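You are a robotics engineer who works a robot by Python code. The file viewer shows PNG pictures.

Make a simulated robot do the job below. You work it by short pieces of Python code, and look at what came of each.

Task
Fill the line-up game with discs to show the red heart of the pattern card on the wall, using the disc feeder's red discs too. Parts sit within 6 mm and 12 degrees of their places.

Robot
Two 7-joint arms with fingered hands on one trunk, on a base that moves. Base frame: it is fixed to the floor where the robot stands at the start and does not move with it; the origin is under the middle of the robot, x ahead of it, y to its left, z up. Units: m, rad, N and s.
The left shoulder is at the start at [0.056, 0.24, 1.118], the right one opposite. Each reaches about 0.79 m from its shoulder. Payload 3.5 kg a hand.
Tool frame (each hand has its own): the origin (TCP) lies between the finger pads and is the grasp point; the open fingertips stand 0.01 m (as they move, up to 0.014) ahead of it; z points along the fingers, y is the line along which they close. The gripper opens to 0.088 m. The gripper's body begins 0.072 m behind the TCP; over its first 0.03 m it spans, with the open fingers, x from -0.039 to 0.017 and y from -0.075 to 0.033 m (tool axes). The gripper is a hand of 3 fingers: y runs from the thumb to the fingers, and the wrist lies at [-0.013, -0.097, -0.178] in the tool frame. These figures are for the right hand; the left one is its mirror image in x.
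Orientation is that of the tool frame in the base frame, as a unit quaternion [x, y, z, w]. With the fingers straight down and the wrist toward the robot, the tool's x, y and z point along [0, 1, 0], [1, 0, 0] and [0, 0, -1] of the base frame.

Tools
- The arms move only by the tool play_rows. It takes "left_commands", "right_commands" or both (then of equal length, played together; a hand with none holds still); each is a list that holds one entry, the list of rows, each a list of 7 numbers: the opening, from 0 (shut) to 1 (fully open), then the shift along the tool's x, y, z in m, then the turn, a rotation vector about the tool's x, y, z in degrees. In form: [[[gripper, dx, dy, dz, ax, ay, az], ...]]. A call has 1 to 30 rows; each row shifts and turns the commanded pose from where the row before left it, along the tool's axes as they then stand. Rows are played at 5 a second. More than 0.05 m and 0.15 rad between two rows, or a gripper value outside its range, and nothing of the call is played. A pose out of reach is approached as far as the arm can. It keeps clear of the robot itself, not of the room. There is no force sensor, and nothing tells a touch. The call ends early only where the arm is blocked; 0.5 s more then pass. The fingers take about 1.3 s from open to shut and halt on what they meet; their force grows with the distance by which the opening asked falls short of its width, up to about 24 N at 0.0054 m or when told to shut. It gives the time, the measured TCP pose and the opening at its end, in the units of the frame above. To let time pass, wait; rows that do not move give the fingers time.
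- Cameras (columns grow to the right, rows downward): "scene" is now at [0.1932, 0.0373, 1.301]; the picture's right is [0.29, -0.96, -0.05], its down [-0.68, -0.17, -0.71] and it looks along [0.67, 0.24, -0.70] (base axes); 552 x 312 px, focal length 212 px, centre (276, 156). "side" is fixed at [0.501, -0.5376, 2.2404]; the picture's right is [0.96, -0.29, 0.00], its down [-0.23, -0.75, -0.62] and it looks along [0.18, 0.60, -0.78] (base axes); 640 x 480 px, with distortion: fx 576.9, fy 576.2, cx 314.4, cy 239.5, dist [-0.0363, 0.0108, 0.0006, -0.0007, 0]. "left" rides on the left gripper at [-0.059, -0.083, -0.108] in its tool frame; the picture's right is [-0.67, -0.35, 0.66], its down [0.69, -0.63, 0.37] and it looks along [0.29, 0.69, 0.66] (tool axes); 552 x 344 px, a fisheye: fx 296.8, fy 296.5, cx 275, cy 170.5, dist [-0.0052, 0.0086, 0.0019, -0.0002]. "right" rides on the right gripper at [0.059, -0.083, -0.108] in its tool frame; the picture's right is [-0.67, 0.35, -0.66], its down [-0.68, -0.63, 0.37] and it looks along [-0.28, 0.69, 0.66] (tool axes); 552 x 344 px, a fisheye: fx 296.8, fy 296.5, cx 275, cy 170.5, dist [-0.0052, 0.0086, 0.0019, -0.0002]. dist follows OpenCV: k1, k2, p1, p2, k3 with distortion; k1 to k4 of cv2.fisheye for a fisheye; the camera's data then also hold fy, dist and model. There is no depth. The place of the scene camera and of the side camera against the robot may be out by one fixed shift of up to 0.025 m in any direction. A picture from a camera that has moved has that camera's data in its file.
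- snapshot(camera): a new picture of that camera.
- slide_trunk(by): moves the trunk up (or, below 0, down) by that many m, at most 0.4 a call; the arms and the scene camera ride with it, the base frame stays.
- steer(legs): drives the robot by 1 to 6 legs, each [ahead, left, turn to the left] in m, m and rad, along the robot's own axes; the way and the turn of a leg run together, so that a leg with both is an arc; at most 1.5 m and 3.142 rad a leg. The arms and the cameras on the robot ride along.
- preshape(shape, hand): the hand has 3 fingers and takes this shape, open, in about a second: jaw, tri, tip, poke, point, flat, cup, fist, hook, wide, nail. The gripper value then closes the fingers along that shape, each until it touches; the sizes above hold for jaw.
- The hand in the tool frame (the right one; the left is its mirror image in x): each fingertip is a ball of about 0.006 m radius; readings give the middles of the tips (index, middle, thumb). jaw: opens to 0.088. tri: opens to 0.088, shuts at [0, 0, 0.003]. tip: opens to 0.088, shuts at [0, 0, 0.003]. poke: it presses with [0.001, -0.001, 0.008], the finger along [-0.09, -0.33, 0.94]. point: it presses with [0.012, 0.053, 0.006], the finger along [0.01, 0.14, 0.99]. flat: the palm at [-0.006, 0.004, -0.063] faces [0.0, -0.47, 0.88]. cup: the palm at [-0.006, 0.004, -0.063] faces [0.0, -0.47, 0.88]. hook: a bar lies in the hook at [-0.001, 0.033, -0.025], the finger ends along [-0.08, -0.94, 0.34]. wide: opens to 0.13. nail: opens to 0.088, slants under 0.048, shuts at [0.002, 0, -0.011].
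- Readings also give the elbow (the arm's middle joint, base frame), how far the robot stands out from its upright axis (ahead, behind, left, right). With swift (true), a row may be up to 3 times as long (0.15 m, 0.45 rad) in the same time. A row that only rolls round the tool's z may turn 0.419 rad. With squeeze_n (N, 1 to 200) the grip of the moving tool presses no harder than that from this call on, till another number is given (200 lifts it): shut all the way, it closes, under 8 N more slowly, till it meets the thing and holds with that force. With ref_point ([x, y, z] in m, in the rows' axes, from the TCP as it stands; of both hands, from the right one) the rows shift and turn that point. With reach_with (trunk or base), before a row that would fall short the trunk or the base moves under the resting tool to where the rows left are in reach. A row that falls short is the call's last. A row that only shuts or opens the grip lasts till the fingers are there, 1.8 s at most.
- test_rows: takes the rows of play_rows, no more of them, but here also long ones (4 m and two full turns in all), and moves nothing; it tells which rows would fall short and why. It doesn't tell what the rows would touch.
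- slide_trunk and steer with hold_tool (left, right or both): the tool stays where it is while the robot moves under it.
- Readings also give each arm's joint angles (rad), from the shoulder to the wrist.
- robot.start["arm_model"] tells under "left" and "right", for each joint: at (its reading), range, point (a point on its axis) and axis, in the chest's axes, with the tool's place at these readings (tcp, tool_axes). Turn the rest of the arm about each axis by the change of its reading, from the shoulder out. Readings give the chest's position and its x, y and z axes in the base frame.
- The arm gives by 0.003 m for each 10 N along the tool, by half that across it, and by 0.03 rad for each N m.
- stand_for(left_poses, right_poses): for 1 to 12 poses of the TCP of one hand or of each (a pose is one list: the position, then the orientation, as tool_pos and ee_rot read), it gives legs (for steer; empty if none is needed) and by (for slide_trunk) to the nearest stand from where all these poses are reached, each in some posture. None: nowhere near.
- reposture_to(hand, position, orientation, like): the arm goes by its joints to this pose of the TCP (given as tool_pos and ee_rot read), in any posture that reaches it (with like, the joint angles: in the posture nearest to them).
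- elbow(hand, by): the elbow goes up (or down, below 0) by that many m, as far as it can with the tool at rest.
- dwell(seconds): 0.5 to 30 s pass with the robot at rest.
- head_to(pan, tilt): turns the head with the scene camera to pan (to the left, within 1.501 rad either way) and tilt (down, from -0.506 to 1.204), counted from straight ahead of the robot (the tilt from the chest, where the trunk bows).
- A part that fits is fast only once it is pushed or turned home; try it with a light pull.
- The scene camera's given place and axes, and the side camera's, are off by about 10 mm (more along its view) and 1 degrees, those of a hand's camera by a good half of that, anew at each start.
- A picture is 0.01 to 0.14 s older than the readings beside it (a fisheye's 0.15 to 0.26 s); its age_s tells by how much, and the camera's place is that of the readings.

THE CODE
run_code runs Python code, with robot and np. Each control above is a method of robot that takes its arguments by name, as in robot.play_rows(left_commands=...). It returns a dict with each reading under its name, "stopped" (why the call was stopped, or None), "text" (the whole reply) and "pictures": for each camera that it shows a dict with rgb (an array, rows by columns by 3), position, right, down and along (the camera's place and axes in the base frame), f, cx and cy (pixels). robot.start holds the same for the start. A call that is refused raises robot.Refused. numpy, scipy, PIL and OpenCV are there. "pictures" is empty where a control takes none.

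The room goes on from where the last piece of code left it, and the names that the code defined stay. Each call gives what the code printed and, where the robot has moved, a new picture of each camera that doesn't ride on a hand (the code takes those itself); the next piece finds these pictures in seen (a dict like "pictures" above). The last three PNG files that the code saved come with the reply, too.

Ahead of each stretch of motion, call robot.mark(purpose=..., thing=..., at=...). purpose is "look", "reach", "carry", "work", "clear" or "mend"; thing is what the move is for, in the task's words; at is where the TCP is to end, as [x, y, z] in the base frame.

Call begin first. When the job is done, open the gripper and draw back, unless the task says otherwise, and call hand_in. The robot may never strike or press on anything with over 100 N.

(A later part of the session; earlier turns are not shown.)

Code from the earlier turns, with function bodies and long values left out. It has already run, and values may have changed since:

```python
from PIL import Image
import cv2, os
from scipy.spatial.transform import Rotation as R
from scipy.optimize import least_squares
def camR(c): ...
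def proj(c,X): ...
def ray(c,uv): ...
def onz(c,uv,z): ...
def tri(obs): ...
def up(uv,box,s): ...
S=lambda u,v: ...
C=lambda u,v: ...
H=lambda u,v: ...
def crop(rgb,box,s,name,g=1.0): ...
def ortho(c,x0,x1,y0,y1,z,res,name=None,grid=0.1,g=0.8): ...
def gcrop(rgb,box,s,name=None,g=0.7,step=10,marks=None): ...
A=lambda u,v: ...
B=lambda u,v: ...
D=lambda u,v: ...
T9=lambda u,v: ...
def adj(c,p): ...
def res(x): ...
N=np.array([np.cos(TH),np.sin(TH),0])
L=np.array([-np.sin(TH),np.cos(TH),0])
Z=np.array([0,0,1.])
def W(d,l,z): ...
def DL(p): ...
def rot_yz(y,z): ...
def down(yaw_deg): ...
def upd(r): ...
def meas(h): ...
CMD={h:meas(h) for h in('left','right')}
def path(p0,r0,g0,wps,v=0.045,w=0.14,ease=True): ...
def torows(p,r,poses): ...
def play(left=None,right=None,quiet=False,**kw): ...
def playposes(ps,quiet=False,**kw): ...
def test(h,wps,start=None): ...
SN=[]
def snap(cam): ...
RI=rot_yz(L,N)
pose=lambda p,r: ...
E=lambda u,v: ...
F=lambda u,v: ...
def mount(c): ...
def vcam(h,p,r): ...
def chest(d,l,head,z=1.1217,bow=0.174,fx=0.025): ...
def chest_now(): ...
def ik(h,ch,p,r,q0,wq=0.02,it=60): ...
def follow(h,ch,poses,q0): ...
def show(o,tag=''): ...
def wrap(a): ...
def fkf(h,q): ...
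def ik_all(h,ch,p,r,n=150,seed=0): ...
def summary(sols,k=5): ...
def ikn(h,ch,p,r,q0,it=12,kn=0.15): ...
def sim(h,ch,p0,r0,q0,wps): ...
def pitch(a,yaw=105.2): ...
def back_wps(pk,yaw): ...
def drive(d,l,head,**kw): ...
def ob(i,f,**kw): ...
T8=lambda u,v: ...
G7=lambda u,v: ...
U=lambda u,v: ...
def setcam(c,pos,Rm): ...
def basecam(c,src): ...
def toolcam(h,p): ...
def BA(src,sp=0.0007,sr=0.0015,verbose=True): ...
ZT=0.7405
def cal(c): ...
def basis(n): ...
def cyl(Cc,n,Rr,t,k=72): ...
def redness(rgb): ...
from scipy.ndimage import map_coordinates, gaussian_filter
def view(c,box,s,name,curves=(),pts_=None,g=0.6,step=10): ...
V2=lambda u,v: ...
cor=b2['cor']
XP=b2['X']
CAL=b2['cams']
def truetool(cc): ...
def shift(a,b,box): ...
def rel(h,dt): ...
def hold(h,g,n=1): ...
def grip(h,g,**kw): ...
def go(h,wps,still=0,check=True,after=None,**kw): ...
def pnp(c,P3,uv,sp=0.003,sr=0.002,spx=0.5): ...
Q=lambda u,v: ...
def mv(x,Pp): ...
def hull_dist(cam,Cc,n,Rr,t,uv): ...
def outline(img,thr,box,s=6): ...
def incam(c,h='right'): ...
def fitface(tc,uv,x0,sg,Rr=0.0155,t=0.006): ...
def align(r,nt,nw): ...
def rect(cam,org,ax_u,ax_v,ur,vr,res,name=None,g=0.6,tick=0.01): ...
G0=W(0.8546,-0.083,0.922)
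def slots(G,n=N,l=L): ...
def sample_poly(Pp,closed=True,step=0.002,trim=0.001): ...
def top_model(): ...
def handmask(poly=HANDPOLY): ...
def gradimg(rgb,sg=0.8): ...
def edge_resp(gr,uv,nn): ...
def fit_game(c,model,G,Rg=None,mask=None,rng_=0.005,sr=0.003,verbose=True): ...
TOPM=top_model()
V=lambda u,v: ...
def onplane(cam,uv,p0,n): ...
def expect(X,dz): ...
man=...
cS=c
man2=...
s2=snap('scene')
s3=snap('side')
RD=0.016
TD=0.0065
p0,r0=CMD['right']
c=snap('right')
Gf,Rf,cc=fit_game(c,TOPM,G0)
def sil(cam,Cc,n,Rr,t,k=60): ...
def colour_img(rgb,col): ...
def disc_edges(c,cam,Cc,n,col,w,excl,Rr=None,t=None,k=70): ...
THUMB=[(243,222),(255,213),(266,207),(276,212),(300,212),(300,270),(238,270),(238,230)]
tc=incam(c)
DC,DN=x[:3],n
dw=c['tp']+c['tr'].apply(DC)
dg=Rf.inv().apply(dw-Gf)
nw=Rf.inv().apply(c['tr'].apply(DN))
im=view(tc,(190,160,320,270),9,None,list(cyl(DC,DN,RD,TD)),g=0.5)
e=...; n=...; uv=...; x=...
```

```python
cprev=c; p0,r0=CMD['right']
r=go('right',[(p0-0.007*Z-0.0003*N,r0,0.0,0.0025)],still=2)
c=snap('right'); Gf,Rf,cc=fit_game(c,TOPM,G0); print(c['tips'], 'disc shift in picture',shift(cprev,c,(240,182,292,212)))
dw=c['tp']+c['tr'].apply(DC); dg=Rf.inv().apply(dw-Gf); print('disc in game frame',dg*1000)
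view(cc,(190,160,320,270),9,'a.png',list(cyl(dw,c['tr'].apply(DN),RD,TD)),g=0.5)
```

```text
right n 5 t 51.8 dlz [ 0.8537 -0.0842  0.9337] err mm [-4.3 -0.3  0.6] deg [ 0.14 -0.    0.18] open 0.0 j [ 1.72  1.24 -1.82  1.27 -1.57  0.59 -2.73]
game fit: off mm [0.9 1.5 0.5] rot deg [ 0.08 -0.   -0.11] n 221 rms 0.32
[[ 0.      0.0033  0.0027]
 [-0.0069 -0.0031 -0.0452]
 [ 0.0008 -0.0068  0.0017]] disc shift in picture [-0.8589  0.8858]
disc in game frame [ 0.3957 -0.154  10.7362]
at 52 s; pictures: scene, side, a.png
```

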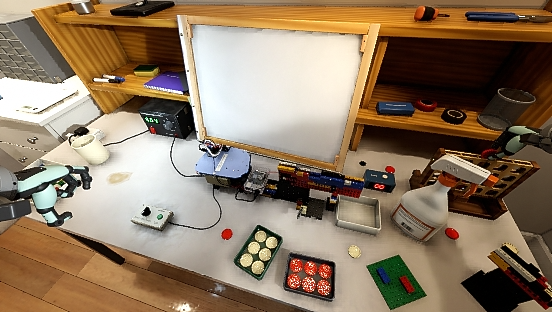

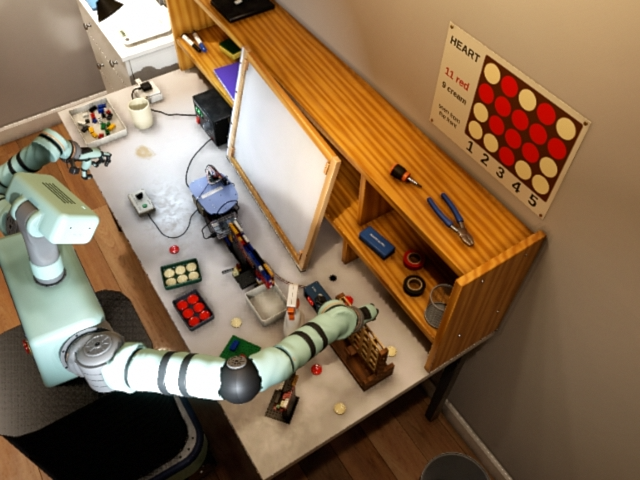

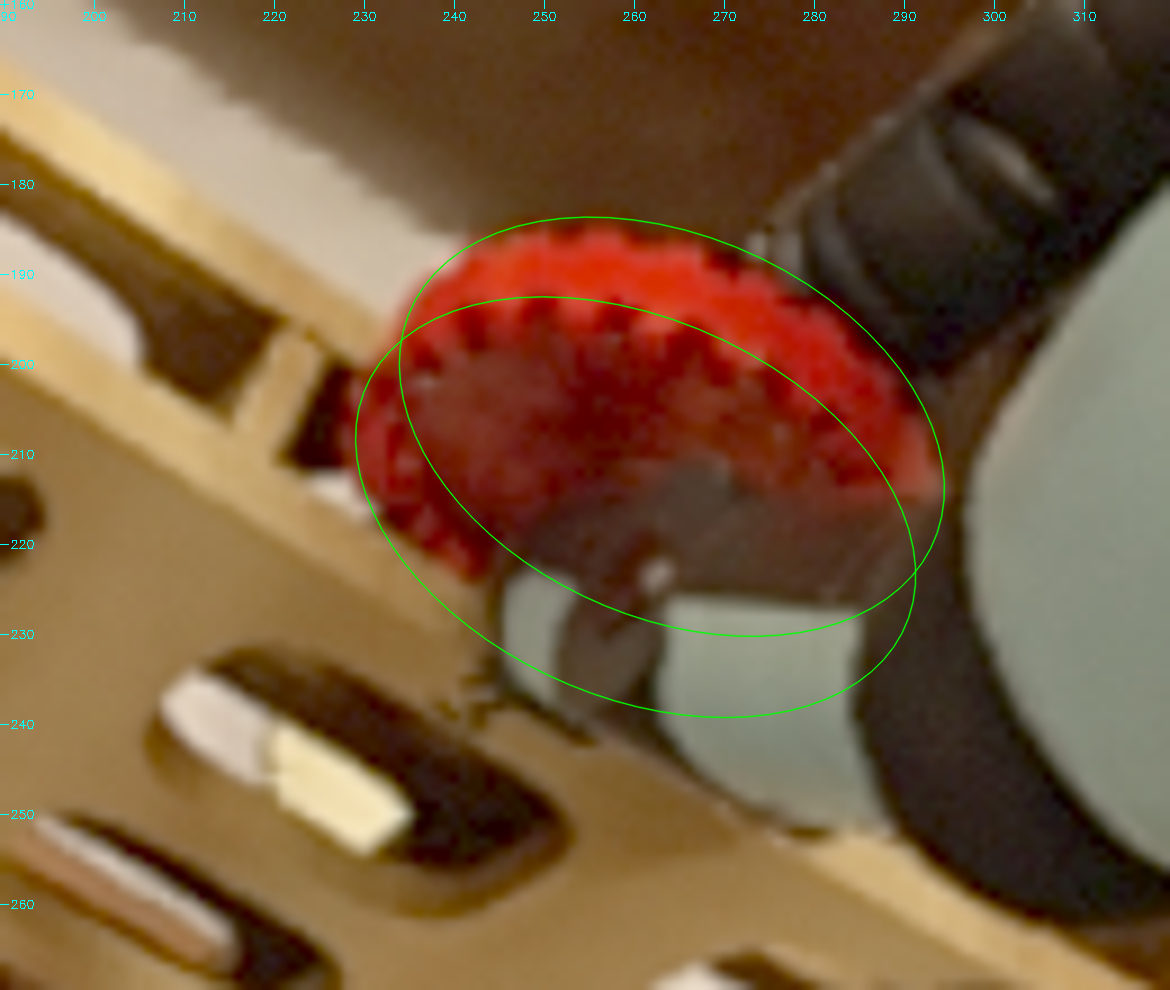

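```python
robot.mark(purpose='clear',thing="disc feeder's second red disc",at=(CMD['right'][0]+0.05*Z).tolist())
r=grip('right',0.2)
c=snap('right'); view(cal(c),(60,140,360,344),4,'c.png',g=0.6)
ch=chest_now()
for tag,p,r in[('cream2 y105',XP['cream2']+0.015*Z,down(105)),('cream2 y60',XP['cream2']+0.015*Z,down(60)),('cream1 y105',XP['cream1']+0.015*Z,down(105)),('rt5 y64',XP['rt5']+0.015*Z,down(64)),('rt5 y154',XP['rt5']+0.015*Z,down(154)),('ct3 y45',XP['ct3']+0.015*Z,down(45)),('ct3 y135',XP['ct3']+0.015*Z,down(135)),('c1',W(0.865,-0.009,0.935),RI),('c5',W(0.865,-0.157,0.935),RI)]:
    print(tag); summary([o for o in ik_all('right',ch,p,r,250) if o[2][3][2]>0.97 and o[0][2]<0],4)
```

```text
right n 1 t 53.3 dlz [ 0.8538 -0.0843  0.9332] err mm [-4.2 -0.4  0.1] deg [ 0.14 -0.    0.18] open 0.0191 j [ 1.72  1.24 -1.82  1.27 -1.57  0.59 -2.73]
cream2 y105
cream2 y60
   q [ 0.63  0.99 -0.26  1.    1.97 -1.34 -0.73] e 0.0000 sh [0.25 0.03 1.12] elb [ 0.39 -0.2   0.98] wr [ 0.66 -0.27  0.94]
   q [ 0.91  1.25 -1.11  1.02  2.56 -0.94 -1.02] e 0.0000 sh [0.25 0.03 1.12] elb [ 0.41 -0.22  1.06] wr [ 0.66 -0.27  0.94]
   q [ 1.42  1.23 -2.12  1.01 -2.83 -0.79 -1.54] e 0.0001 sh [0.26 0.04 1.13] elb [ 0.45 -0.19  1.12] wr [ 0.66 -0.27  0.94]
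   q [ 1.58  1.13 -2.54  1.   -2.35 -0.85 -1.75] e 0.0003 sh [0.26 0.04 1.13] elb [ 0.48 -0.17  1.13] wr [ 0.66 -0.27  0.94]
   q [ 0.64  1.01 -0.32  1.   -1.85  1.3   1.67] e 0.0000 sh [0.25 0.03 1.12] elb [ 0.39 -0.2   0.98] wr [ 0.66 -0.27  0.94]
   q [ 1.07  1.28 -1.43  1.02 -0.78  0.85  1.53] e 0.0001 sh [0.26 0.03 1.12] elb [ 0.42 -0.22  1.08] wr [ 0.66 -0.27  0.94]
   q [ 1.4   1.24 -2.09  1.01 -0.14  0.79  1.22] e 0.0000 sh [0.26 0.04 1.13] elb [ 0.45 -0.2   1.12] wr [ 0.66 -0.27  0.94]
   q [ 1.58  1.13 -2.54  1.    0.34  0.86  0.94] e 0.0002 sh [0.26 0.04 1.13] elb [ 0.48 -0.17  1.13] wr [ 0.66 -0.27  0.94]
cream1 y105
   q [ 0.96  0.84 -1.08  1.76  1.75 -1.06 -0.38] e 0.0000 sh [0.26 0.03 1.12] elb [ 0.46 -0.14  0.98] wr [0.62 0.1  0.94]
   q [ 1.48  0.91 -1.79  1.77  2.01 -0.48 -0.62] e 0.0000 sh [0.26 0.04 1.13] elb [ 0.52 -0.11  1.1 ] wr [0.62 0.1  0.94]
   q [ 1.84  0.73 -2.31  1.76 -2.83 -0.21 -1.94] e 0.0001 sh [0.26 0.04 1.14] elb [ 0.55 -0.05  1.17] wr [0.62 0.1  0.94]
   q [ 1.97  0.59 -2.52  1.75 -1.99 -0.37 -2.57] e 0.0000 sh [0.26 0.04 1.14] elb [0.55 0.   1.2 ] wr [0.62 0.1  0.94]
   q [ 0.94  0.83 -1.04  1.76 -1.99  1.09  2.18] e 0.0000 sh [0.25 0.03 1.12] elb [ 0.46 -0.13  0.98] wr [0.62 0.1  0.94]
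   q [ 1.66  0.85 -2.04  1.76 -0.92  0.29  2.04] e 0.0000 sh [0.26 0.04 1.13] elb [ 0.54 -0.09  1.14] wr [0.62 0.1  0.94]
   q [ 1.82  0.75 -2.27  1.76  0.04  0.21  1.24] e 0.0000 sh [0.26 0.04 1.14] elb [ 0.55 -0.05  1.17] wr [0.62 0.1  0.94]
   q [ 1.97  0.59 -2.52  1.75  0.96  0.36  0.4 ] e 0.0000 sh [0.26 0.04 1.14] elb [ 0.55 -0.    1.2 ] wr [0.62 0.1  0.94]
rt5 y64
   q [ 1.1   0.61 -1.49  2.19  0.76 -1.41  1.5 ] e 0.0000 sh [0.26 0.04 1.12] elb [ 0.5  -0.07  0.97] wr [0.45 0.22 0.94]
   q [ 1.53  0.56 -1.87  2.19  0.66 -1.21  1.91] e 0.0001 sh [0.26 0.04 1.13] elb [ 0.55 -0.02  1.07] wr [0.45 0.22 0.94]
   q [ 1.75  0.46 -2.07  2.18  0.58 -1.12  2.18] e 0.0000 sh [0.26 0.04 1.13] elb [0.56 0.03 1.13] wr [0.45 0.22 0.94]
   q [ 2.2   0.05 -2.44  2.16  0.3  -0.99  2.97] e 0.0001 sh [0.26 0.04 1.14] elb [0.52 0.17 1.22] wr [0.45 0.22 0.94]
rt5 y154
   q [ 1.16  0.51 -1.28  1.71  2.05 -1.39 -0.76] e 0.0000 sh [0.26 0.04 1.12] elb [ 0.52 -0.03  0.98] wr [0.59 0.24 0.94]
   q [ 1.55  0.53 -1.75  1.71  2.31 -0.9  -1.07] e 0.0000 sh [0.26 0.04 1.13] elb [ 0.56 -0.01  1.08] wr [0.59 0.24 0.94]
   q [ 2.02  0.28 -2.33  1.7  -2.83 -0.57 -2.07] e 0.0001 sh [0.26 0.04 1.14] elb [0.55 0.1  1.19] wr [0.59 0.24 0.94]
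   q [ 2.03  0.26 -2.35  1.7  -2.78 -0.57 -2.11] e 0.0000 sh [0.26 0.04 1.14] elb [0.55 0.1  1.19] wr [0.59 0.24 0.94]
   q [ 1.13  0.5  -1.25  1.71 -1.92  1.43  1.58] e 0.0000 sh [0.26 0.04 1.12] elb [ 0.51 -0.03  0.97] wr [0.59 0.24 0.94]
   q [ 1.54  0.53 -1.74  1.71 -1.32  0.9   1.6 ] e 0.0000 sh [0.26 0.04 1.13] elb [ 0.56 -0.01  1.08] wr [0.59 0.24 0.94]
   q [ 1.86  0.41 -2.12  1.71 -0.58  0.6   1.24] e 0.0000 sh [0.26 0.04 1.14] elb [0.56 0.05 1.15] wr [0.59 0.24 0.94]
   q [ 2.08  0.2  -2.42  1.7   0.29  0.6   0.56] e 0.0000 sh [0.26 0.04 1.14] elb [0.54 0.12 1.2 ] wr [0.59 0.24 0.94]
ct3 y45
   q [ 1.48  0.05 -1.61  1.57  0.98 -1.47  1.98] e 0.0000 sh [0.26 0.04 1.13] elb [0.53 0.13 1.02] wr [0.47 0.4  0.94]
   q [ 1.69  0.02 -1.79  1.57  1.05 -1.3   2.13] e 0.0000 sh [0.26 0.04 1.13] elb [0.54 0.15 1.08] wr [0.47 0.4  0.94]
   q [ 1.83 -0.02 -1.9   1.57  1.09 -1.18  2.22] e 0.0000 sh [0.26 0.04 1.14] elb [0.53 0.17 1.11] wr [0.47 0.4  0.94]
   q [ 2.36 -0.33 -2.31  1.55  1.07 -0.6   2.65] e 0.0000 sh [0.26 0.04 1.15] elb [0.45 0.27 1.2 ] wr [0.47 0.4  0.94]
   q [ 1.67  0.03 -1.77  1.57 -2.83  1.32 -1.77] e 0.0008 sh [0.26 0.04 1.13] elb [0.54 0.15 1.07] wr [0.47 0.4  0.94]
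   q [ 1.67  0.03 -1.77  1.57 -2.83  1.32 -1.77] e 0.0004 sh [0.26 0.04 1.13] elb [0.54 0.15 1.07] wr [0.47 0.4  0.94]
   q [ 1.88 -0.04 -1.94  1.56 -2.66  1.12 -1.5 ] e 0.0000 sh [0.26 0.04 1.14] elb [0.53 0.18 1.12] wr [0.47 0.4  0.94]
   q [ 2.18 -0.19 -2.17  1.55 -2.46  0.82 -1.1 ] e 0.0001 sh [0.26 0.04 1.14] elb [0.49 0.23 1.18] wr [0.47 0.4  0.94]
ct3 y135
   q [ 1.3   0.07 -1.26  1.17  1.92 -1.2  -0.6 ] e 0.0000 sh [0.26 0.04 1.13] elb [0.52 0.11 0.99] wr [0.61 0.38 0.94]
   q [ 1.58  0.1  -1.66  1.17  2.31 -0.85 -0.81] e 0.0000 sh [0.26 0.04 1.13] elb [0.54 0.12 1.06] wr [0.61 0.38 0.94]
   q [ 1.96 -0.05 -2.22  1.16 -2.83 -0.61 -1.56] e 0.0000 sh [0.26 0.04 1.14] elb [0.53 0.19 1.14] wr [0.61 0.38 0.94]
   q [ 2.11 -0.19 -2.47  1.15 -2.21 -0.72 -1.87] e 0.0000 sh [0.26 0.04 1.14] elb [0.5  0.22 1.16] wr [0.61 0.38 0.94]
   q [ 1.29  0.06 -1.24  1.17 -1.91  1.22  1.88] e 0.0000 sh [0.26 0.04 1.13] elb [0.52 0.11 0.98] wr [0.61 0.38 0.94]
   q [ 1.64  0.09 -1.73  1.17 -1.14  0.79  1.85] e 0.0000 sh [0.26 0.04 1.13] elb [0.54 0.13 1.07] wr [0.61 0.38 0.94]
   q [ 1.99 -0.07 -2.26  1.16  0.1   0.62  1.2 ] e 0.0000 sh [0.26 0.04 1.14] elb [0.52 0.19 1.14] wr [0.61 0.38 0.94]
   q [ 2.14 -0.23 -2.54  1.15  0.67  0.77  0.83] e 0.0009 sh [0.26 0.04 1.14] elb [0.49 0.23 1.16] wr [0.61 0.38 0.94]
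c1
   q [ 0.81  1.05 -0.76  1.4  -2.83 -0.33  2.62] e 0.0001 sh [0.25 0.03 1.12] elb [ 0.42 -0.19  1.  ] wr [ 0.69 -0.11  0.95]
   q [ 1.04  1.17 -1.19  1.41 -2.03 -0.49  2.12] e 0.0000 sh [0.26 0.03 1.12] elb [ 0.44 -0.2   1.06] wr [ 0.69 -0.11  0.95]
   q [ 1.34  1.2  -1.68  1.41 -1.59 -0.72  2.01] e 0.0000 sh [0.26 0.04 1.13] elb [ 0.46 -0.19  1.11] wr [ 0.69 -0.11  0.95]
   q [ 1.81  0.98 -2.54  1.39 -0.96 -1.24  2.18] e 0.0001 sh [0.26 0.04 1.14] elb [ 0.51 -0.12  1.18] wr [ 0.69 -0.11  0.95]
   q [ 0.71  0.93 -0.52  1.39 -0.52  0.35 -0.18] e 0.0001 sh [0.25 0.03 1.12] elb [ 0.41 -0.18  0.97] wr [ 0.69 -0.11  0.95]
   q [ 0.82  1.06 -0.79  1.4   0.22  0.34 -0.76] e 0.0000 sh [0.25 0.03 1.12] elb [ 0.42 -0.19  1.01] wr [ 0.69 -0.11  0.95]
   q [ 1.27  1.2  -1.56  1.41  1.12  0.66 -1.46] e 0.0000 sh [0.26 0.04 1.13] elb [ 0.46 -0.19  1.1 ] wr [ 0.69 -0.11  0.95]
   q [ 1.81  0.98 -2.54  1.39  1.49  1.24 -1.65] e 0.0002 sh [0.26 0.04 1.14] elb [ 0.51 -0.12  1.18] wr [ 0.69 -0.11  0.95]
c5
   q [ 0.7   0.91 -0.19  0.95  2.76 -0.97 -2.92] e 0.0001 sh [0.25 0.03 1.12] elb [ 0.41 -0.18  0.97] wr [ 0.69 -0.25  0.95]
   q [ 0.98  1.2  -1.11  0.96 -2.45 -0.93  2.83] e 0.0000 sh [0.26 0.03 1.12] elb [ 0.42 -0.21  1.05] wr [ 0.69 -0.25  0.95]
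   q [ 1.14  1.23 -1.46  0.97 -2.12 -1.01  2.72] e 0.0000 sh [0.26 0.04 1.12] elb [ 0.44 -0.2   1.08] wr [ 0.69 -0.25  0.95]
   q [ 1.6   1.08 -2.54  0.95 -1.18 -1.43  2.68] e 0.0001 sh [0.26 0.04 1.13] elb [ 0.49 -0.16  1.13] wr [ 0.69 -0.25  0.95]
   q [ 0.7   0.91 -0.17  0.95 -0.91  0.97 -0.29] e 0.0000 sh [0.25 0.03 1.12] elb [ 0.41 -0.18  0.97] wr [ 0.69 -0.25  0.95]
   q [ 0.81  1.1  -0.68  0.95 -0.24  0.88 -0.56] e 0.0000 sh [0.25 0.03 1.12] elb [ 0.41 -0.2   1.02] wr [ 0.69 -0.25  0.95]
   q [ 1.16  1.24 -1.51  0.97  0.52  1.02 -0.98] e 0.0000 sh [0.26 0.04 1.12] elb [ 0.44 -0.2   1.08] wr [ 0.69 -0.25  0.95]
   q [ 1.6   1.08 -2.54  0.95  1.14  1.43 -1.28] e 0.0007 sh [0.26 0.04 1.13] elb [ 0.49 -0.16  1.13] wr [ 0.69 -0.25  0.95]
at 53 s; pictures: scene, side, c.png
```

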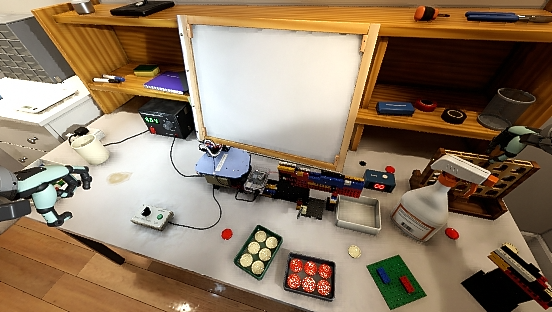

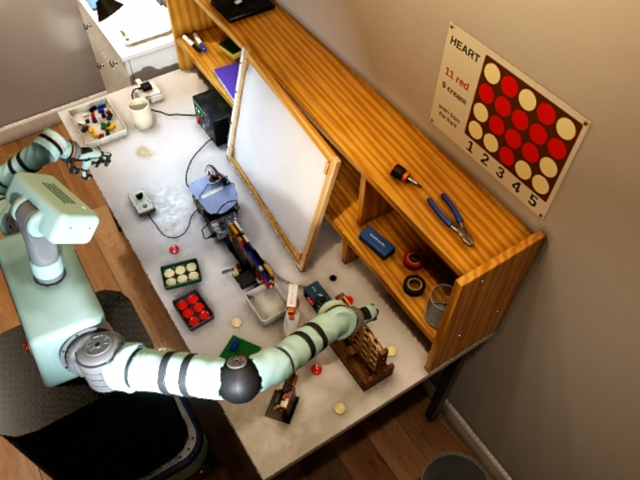

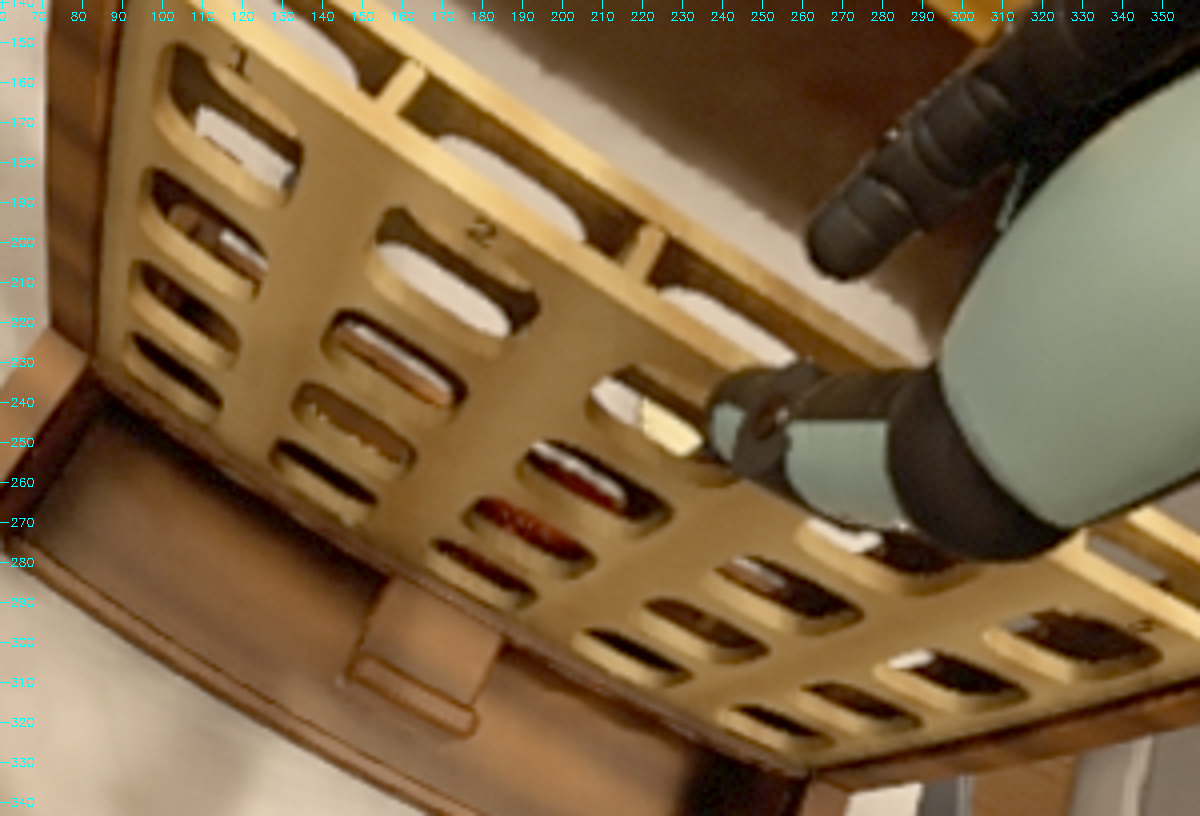

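```python
tl=toolcam('left',cor['left']); tl['rgb']=SN[5]['rgb']
a=rect(tl,np.zeros(3),np.array([0,1.,0]),np.array([0,0,1.]),(-0.08,0.08),(-0.09,0.02),0.0002,g=0.45)
b=rect(incam(SN[22]),np.zeros(3),np.array([0,1.,0]),np.array([0,0,1.]),(-0.08,0.08),(-0.09,0.02),0.0002,g=0.45)
c_2=rect(incam(SN[6]),np.zeros(3),np.array([0,1.,0]),np.array([0,0,1.]),(-0.08,0.08),(-0.09,0.02),0.0002,g=0.45)
d_=rect(incam(SN[7]),np.zeros(3),np.array([0,1.,0]),np.array([0,0,1.]),(-0.08,0.08),(-0.09,0.02),0.0002,g=0.45)
Image.fromarray(np.vstack([np.hstack([a,b]),np.hstack([c_2,d_])])).save('a.png')
gcrop(SN[6]['rgb'],(0,180,150,344),8,'b.png',0.6); gcrop(SN[8]['rgb'],(228,218,342,306),11,'c.png',0.6)
print(SN[5]['tips'])
```

```text
[[ 0.      0.03   -0.0099]
 [ 0.0077 -0.0029 -0.04  ]
 [ 0.0002 -0.0302 -0.0109]]
at 53 s; pictures: a.png, b.png, c.png
```

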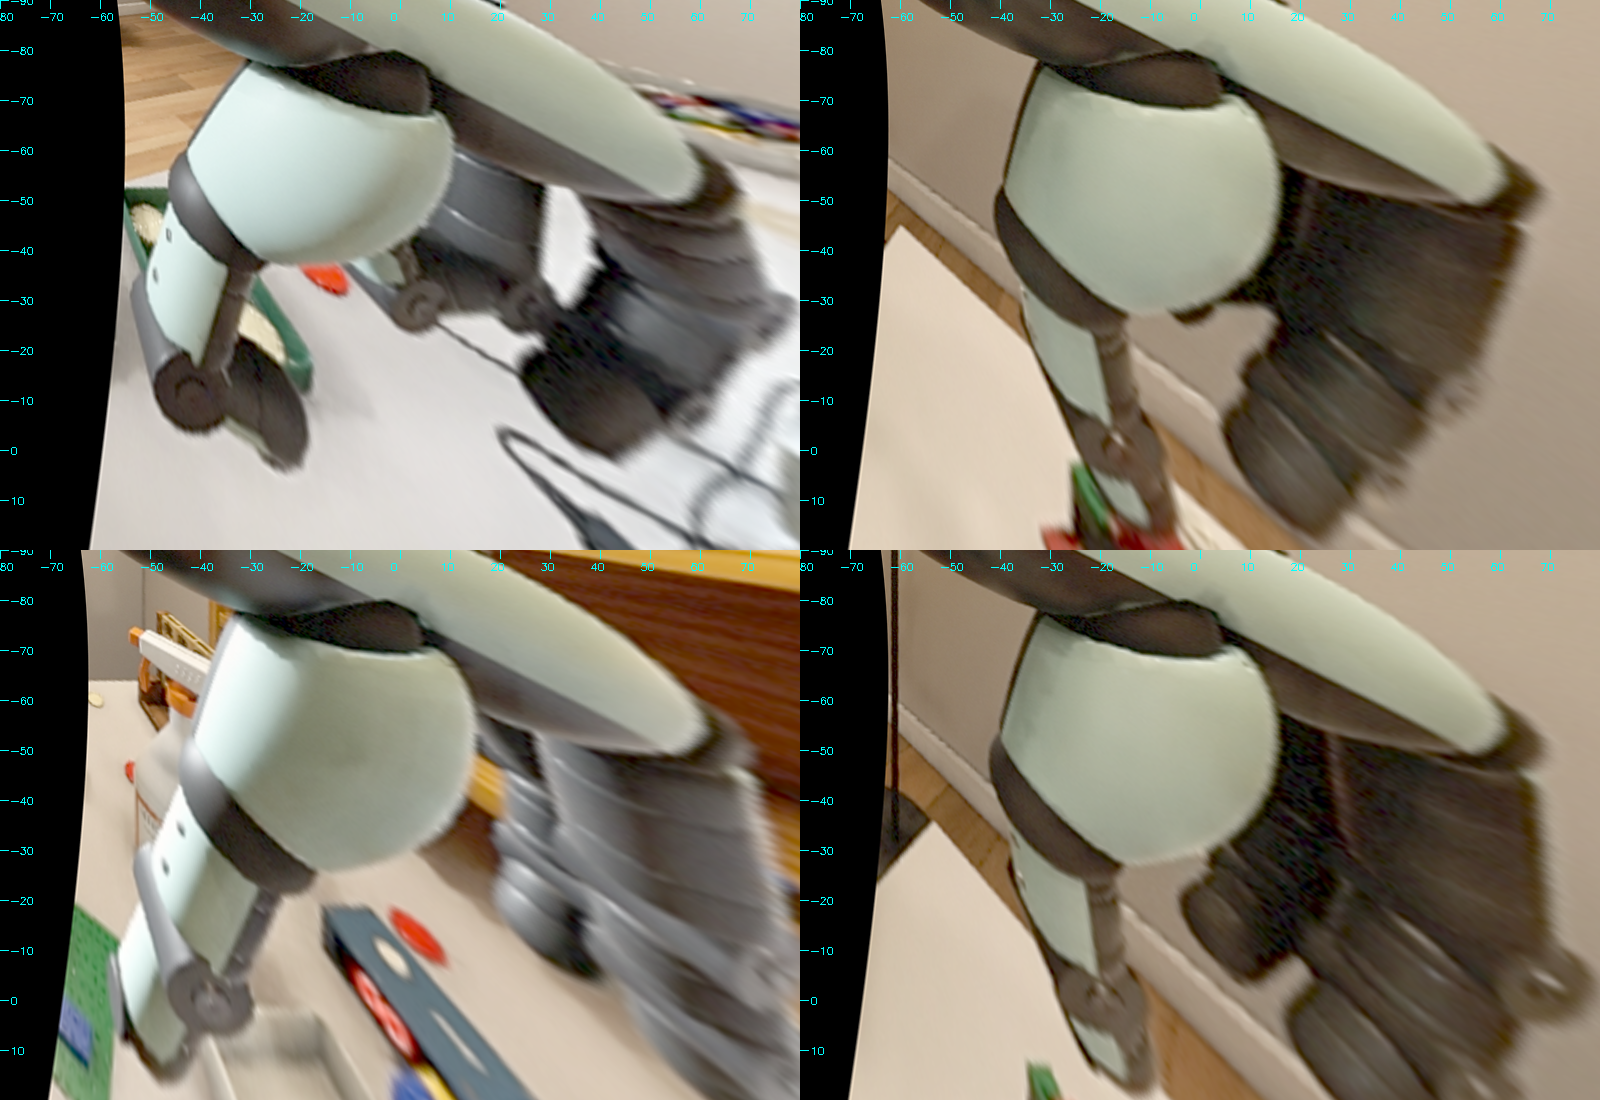

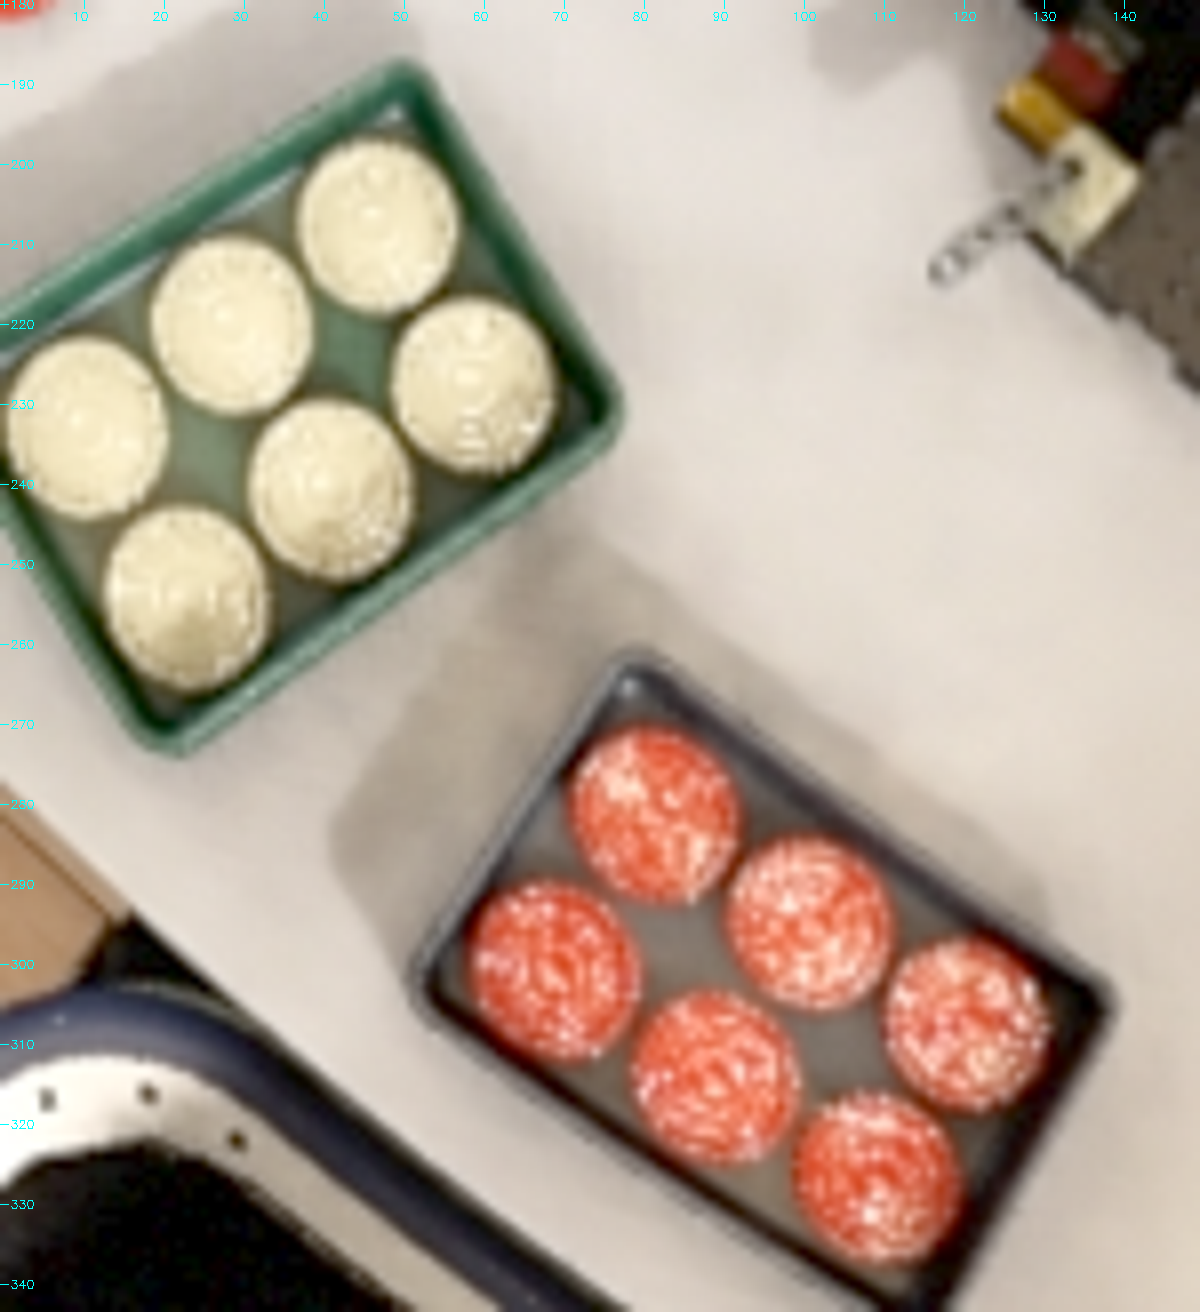

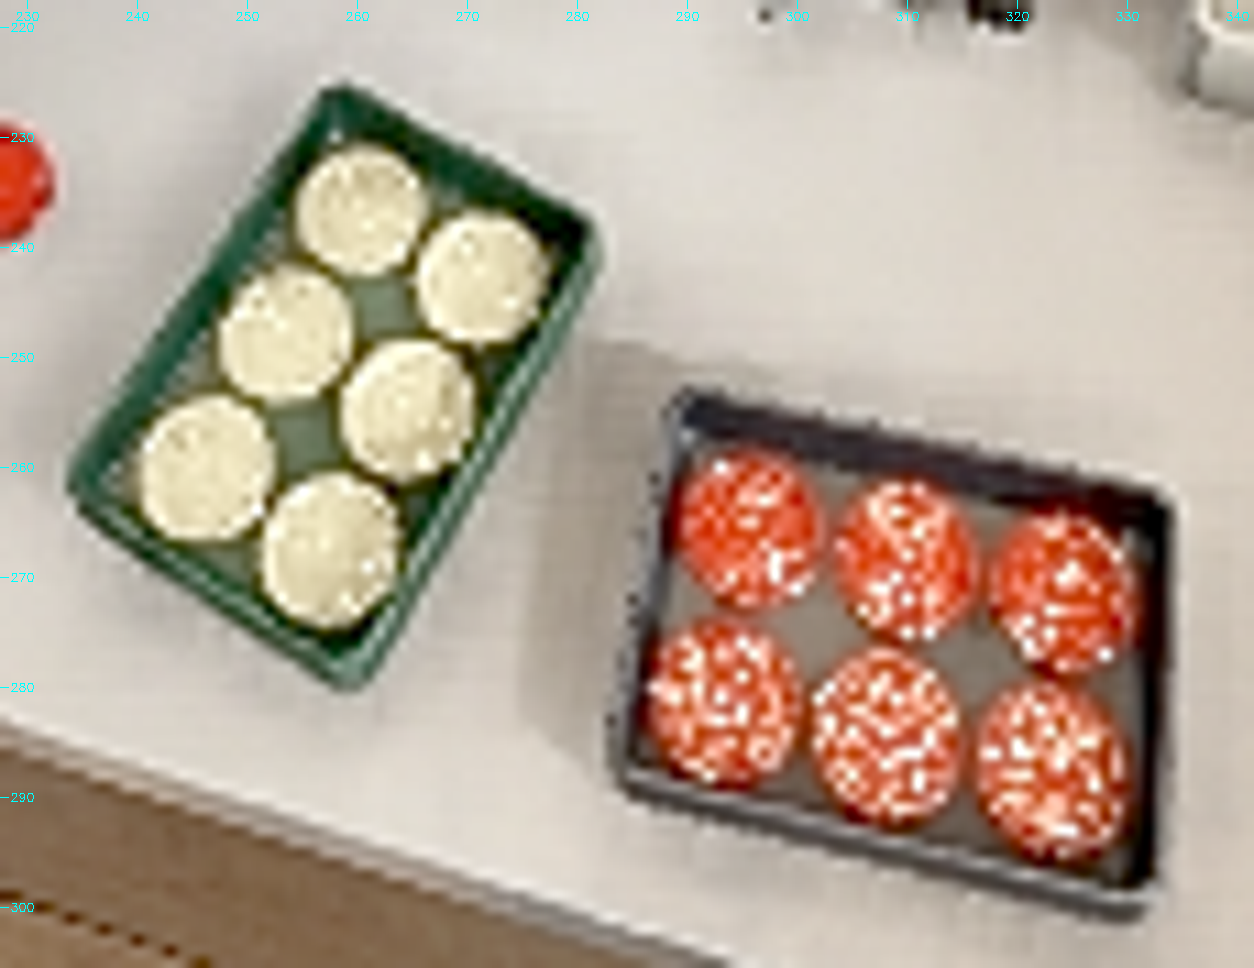

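```python
def rrect(a,b,r,k=5,step=0.004):
    out=[]
    cs=[(a-r,b-r,0),(-a+r,b-r,90),(-a+r,-b+r,180),(a-r,-b+r,270)]
    for i,(x,y,t0) in enumerate(cs):
        for t in np.radians(t0+np.linspace(0,90,k)): out.append([x+r*np.cos(t),y+r*np.sin(t)])
    return np.array(out)
def tray_sil(cam,x,uv):
    rr=rrect(x[3],x[4],0.006); Rz=R.from_euler('z',x[2]); top=Rz.apply(np.c_[rr,np.zeros(len(rr))])+[x[0],x[1],x[5]]
    bot=Rz.apply(np.c_[rrect(x[3]-x[6],x[4]-x[6],0.005),np.zeros(len(rr))])+[x[0],x[1],ZT]
    pp=proj(cam,np.vstack([top,bot])); th=np.linspace(0,2*np.pi,360,endpoint=False); Dn=np.stack([np.cos(th),np.sin(th)],1)
    return ((uv@Dn.T)-(pp@Dn.T).max(0)).max(1),top,bot
ZT=0.7395
def tray_outline(cam,ctr,kind):
    f=cam['rgb'].astype(np.float32); g=f.mean(2); uv=proj(cam,ctr)[0]; s=4
    big=cv2.resize(g,None,fx=s,fy=s,interpolation=cv2.INTER_CUBIC)
    r=np.linalg.norm(proj(cam,ctr+0.08*L)[0]-uv)*1.3
    loc=np.percentile(g[int(max(0,uv[1]-r)):int(uv[1]+r),int(max(0,uv[0]-r)):int(uv[0]+r)],70)
    m=(big<loc*0.62).astype(np.uint8); cs=cv2.findContours(m,cv2.RETR_CCOMP,cv2.CHAIN_APPROX_NONE)[0]
    cs=[k for k in cs if cv2.pointPolygonTest(k,tuple(map(float,(uv+.5)*s)),False)>0]; cn=(max(cs,key=cv2.contourArea)[:,0]+.5)/s-.5
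    return cn[(cn[:,0]>2)&(cn[:,0]<549)&(cn[:,1]>2)&(cn[:,1]<cam['rgb'].shape[0]-3)][::6]
TR={}
for nm_,ks,views,yaw in[('red',['rt%d'%i for i in range(1,7)],(0,1,2,6,8),109),('cream',['ct%d'%i for i in range(1,7)],(1,6,8),1)]:
    ctr=np.mean([XP[k] for k in ks],0); ol={i:tray_outline(CAL[i],ctr,nm_) for i in views}
    s=least_squares(lambda x:np.r_[np.concatenate([tray_sil(CAL[i],x,ol[i])[0] for i in views]),(x[6]-0.001)/0.0003],np.r_[ctr[:2],np.radians(yaw),0.06,0.042,0.76,0.001],x_scale=0.001,loss='soft_l1',f_scale=0.5)
    TR[nm_]=s.x; print(nm_,DL(np.r_[s.x[:2],s.x[5]]),np.degrees(s.x[2]),s.x[3:],np.median(np.abs(s.fun)))
    Rz=R.from_euler('z',s.x[2]); print(np.array([Rz.inv().apply(XP[k]-np.r_[s.x[:2],ZT]) for k in ks])*1000)
ims=[]
for i,bx in[(6,(0,180,164,344)),(2,(290,180,454,344)),(8,(205,148,369,312))]:
    ims.append(view(CAL[i],bx,3.5,None,[a for k in TR for a in tray_sil(CAL[i],TR[k],np.zeros((1,2)))[1:]],step=20))
Image.fromarray(np.hstack(ims)).save('a.png')
```

```text
red [0.5125 0.3248 1.6623] 173.16143101101449 [-0.0041  0.0904  1.6623  0.017 ] 25.489091122136845
[[-51.5177  45.0969   9.8872]
 [-35.6019  13.0199   8.6731]
 [-19.6249 -18.6584   9.2877]
 [-18.4185  60.4837  10.7904]
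 [ -2.6181  28.4172   9.6282]
 [ 13.3047  -3.3864   9.3298]]
cream [0.5352 0.3598 0.7575] 1.7283950894794409 [0.042  0.1218 0.7575 0.0017] 3.94990197338592
[[ 28.2549  95.2447  13.9624]
 [ 27.7821  59.809   10.8496]
 [ -7.1008  95.7372  10.681 ]
 [ -7.7492  59.4589  11.7499]
 [-42.7784  94.688   12.2075]
 [-43.1864  58.7847  11.1067]]
at 53 s; pictures: a.png
```

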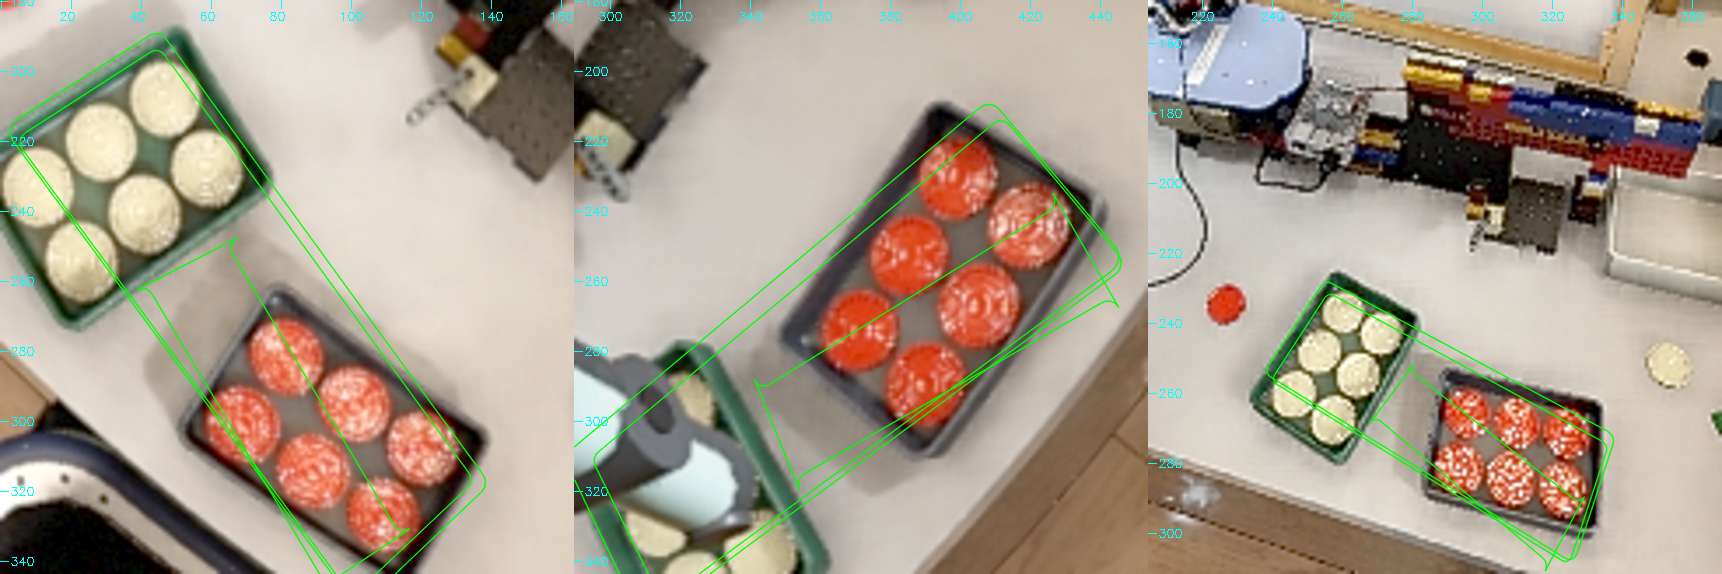

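```python
K6=lambda u,v:up((u,v),(0,180),8); K8=lambda u,v:up((u,v),(228,218),11)
cs_={'c_fl':{6:K6(402,68),8:K8(340,90),4:H(1227,905),0:S(303,476)},'c_fr':{6:K6(615,410),8:K8(597,225),4:H(1430,783),2:H(963,835)},'c_nr':{6:K6(170,748),8:K8(352,683)},'c_nl':{8:K8(70,482),0:S(164,503)},
'r_fl':{6:K6(633,658),8:K8(685,393),2:H(1048,830),4:H(1566,778)},'r_fr':{6:K6(1110,1002),8:K8(1168,505),2:H(1182,630)},'r_nl':{6:K6(417,990),8:K8(615,785),2:H(1178,930)},'r_nr':{8:K8(1145,912),2:H(1325,715)}}
TC={}
for k,o in cs_.items():
    X,e=tri([(CAL[i],np.array(uv)) for i,uv in o.items()]); TC[k]=X; print(k,DL(X),e)
for nm_,ks,yaw in[('r',['rt%d'%i for i in range(1,7)],109.5),('c',['ct%d'%i for i in range(1,7)],1)]:
    ctr=np.mean([XP[k] for k in ks],0); Rz=R.from_euler('z',np.radians(yaw)); ctr[2]=ZT
    print(nm_,DL(ctr)); print(np.array([Rz.inv().apply(XP[k]-ctr) for k in ks]).T*1000); print(np.array([Rz.inv().apply(TC[k]-ctr) for k in TC if k[0]==nm_]).T*1000)
gcrop(SN[4]['rgb'],(400,240,552,344),9,'a.png',0.6)
gcrop(SN[2]['rgb'],(335,200,455,320),9,'b.png',0.5)
```

```text
c_fl [0.6094 0.4613 0.7601] [[0.7, 0.2], [-0.6, 0.2], [0.6, -0.5], [0.1, -0.2]]
c_fr [0.5905 0.3863 0.7639] [[0.5, -0.0], [-0.5, 0.2], [0.3, 0.4], [-0.1, -0.7]]
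c_nr [0.4837 0.4135 0.745 ] [[-0.4, -0.2], [0.3, 0.0]]
c_nl [0.5013 0.486  0.7709] [[0.0, -0.8], [-0.4, 0.4]]
r_fl [0.5578 0.3553 0.7612] [[0.4, -0.4], [-0.1, 0.3], [-0.2, -0.8], [0.3, 1.3]]
r_fr [0.5628 0.2447 0.7614] [[0.1, 0.1], [-0.3, 0.0], [0.1, -0.4]]
r_nl [0.4803 0.3516 0.7462] [[-0.7, -0.1], [0.2, -0.2], [0.3, -0.3]]
r_nr [0.4875 0.2392 0.7436] [[0.0, -0.1], [0.1, 0.1]]
r [0.5223 0.2983 0.7395]
[[-36.1409  -0.3323  35.1459 -35.245    0.5029  36.0694]
 [-18.3037 -18.2719 -18.0083  18.1862  18.1192  18.2786]
 [  9.8872   8.6731   9.2877  10.7904   9.6282   9.3298]]
[[ 54.1287 -56.5291  56.2834 -56.3707]
 [-39.6288 -36.3388  37.8986  39.1172]
 [ 21.6965  21.8889   6.7109   4.0916]]
c [0.546  0.4367 0.7395]
[[ 35.4867  35.4644   0.1276  -0.0596 -35.5338 -35.4854]
 [ 18.4102 -17.0286  18.4533 -17.8304  16.9505 -18.955 ]
 [ 13.9624  10.8496  10.681   11.7499  12.2075  11.1067]]
[[ 55.4347  55.5358 -54.6933 -55.4256]
 [ 39.3629 -37.9008 -37.7795  36.8655]
 [ 20.5925  24.3981   5.5062  31.3838]]
at 53 s; pictures: a.png, b.png
```

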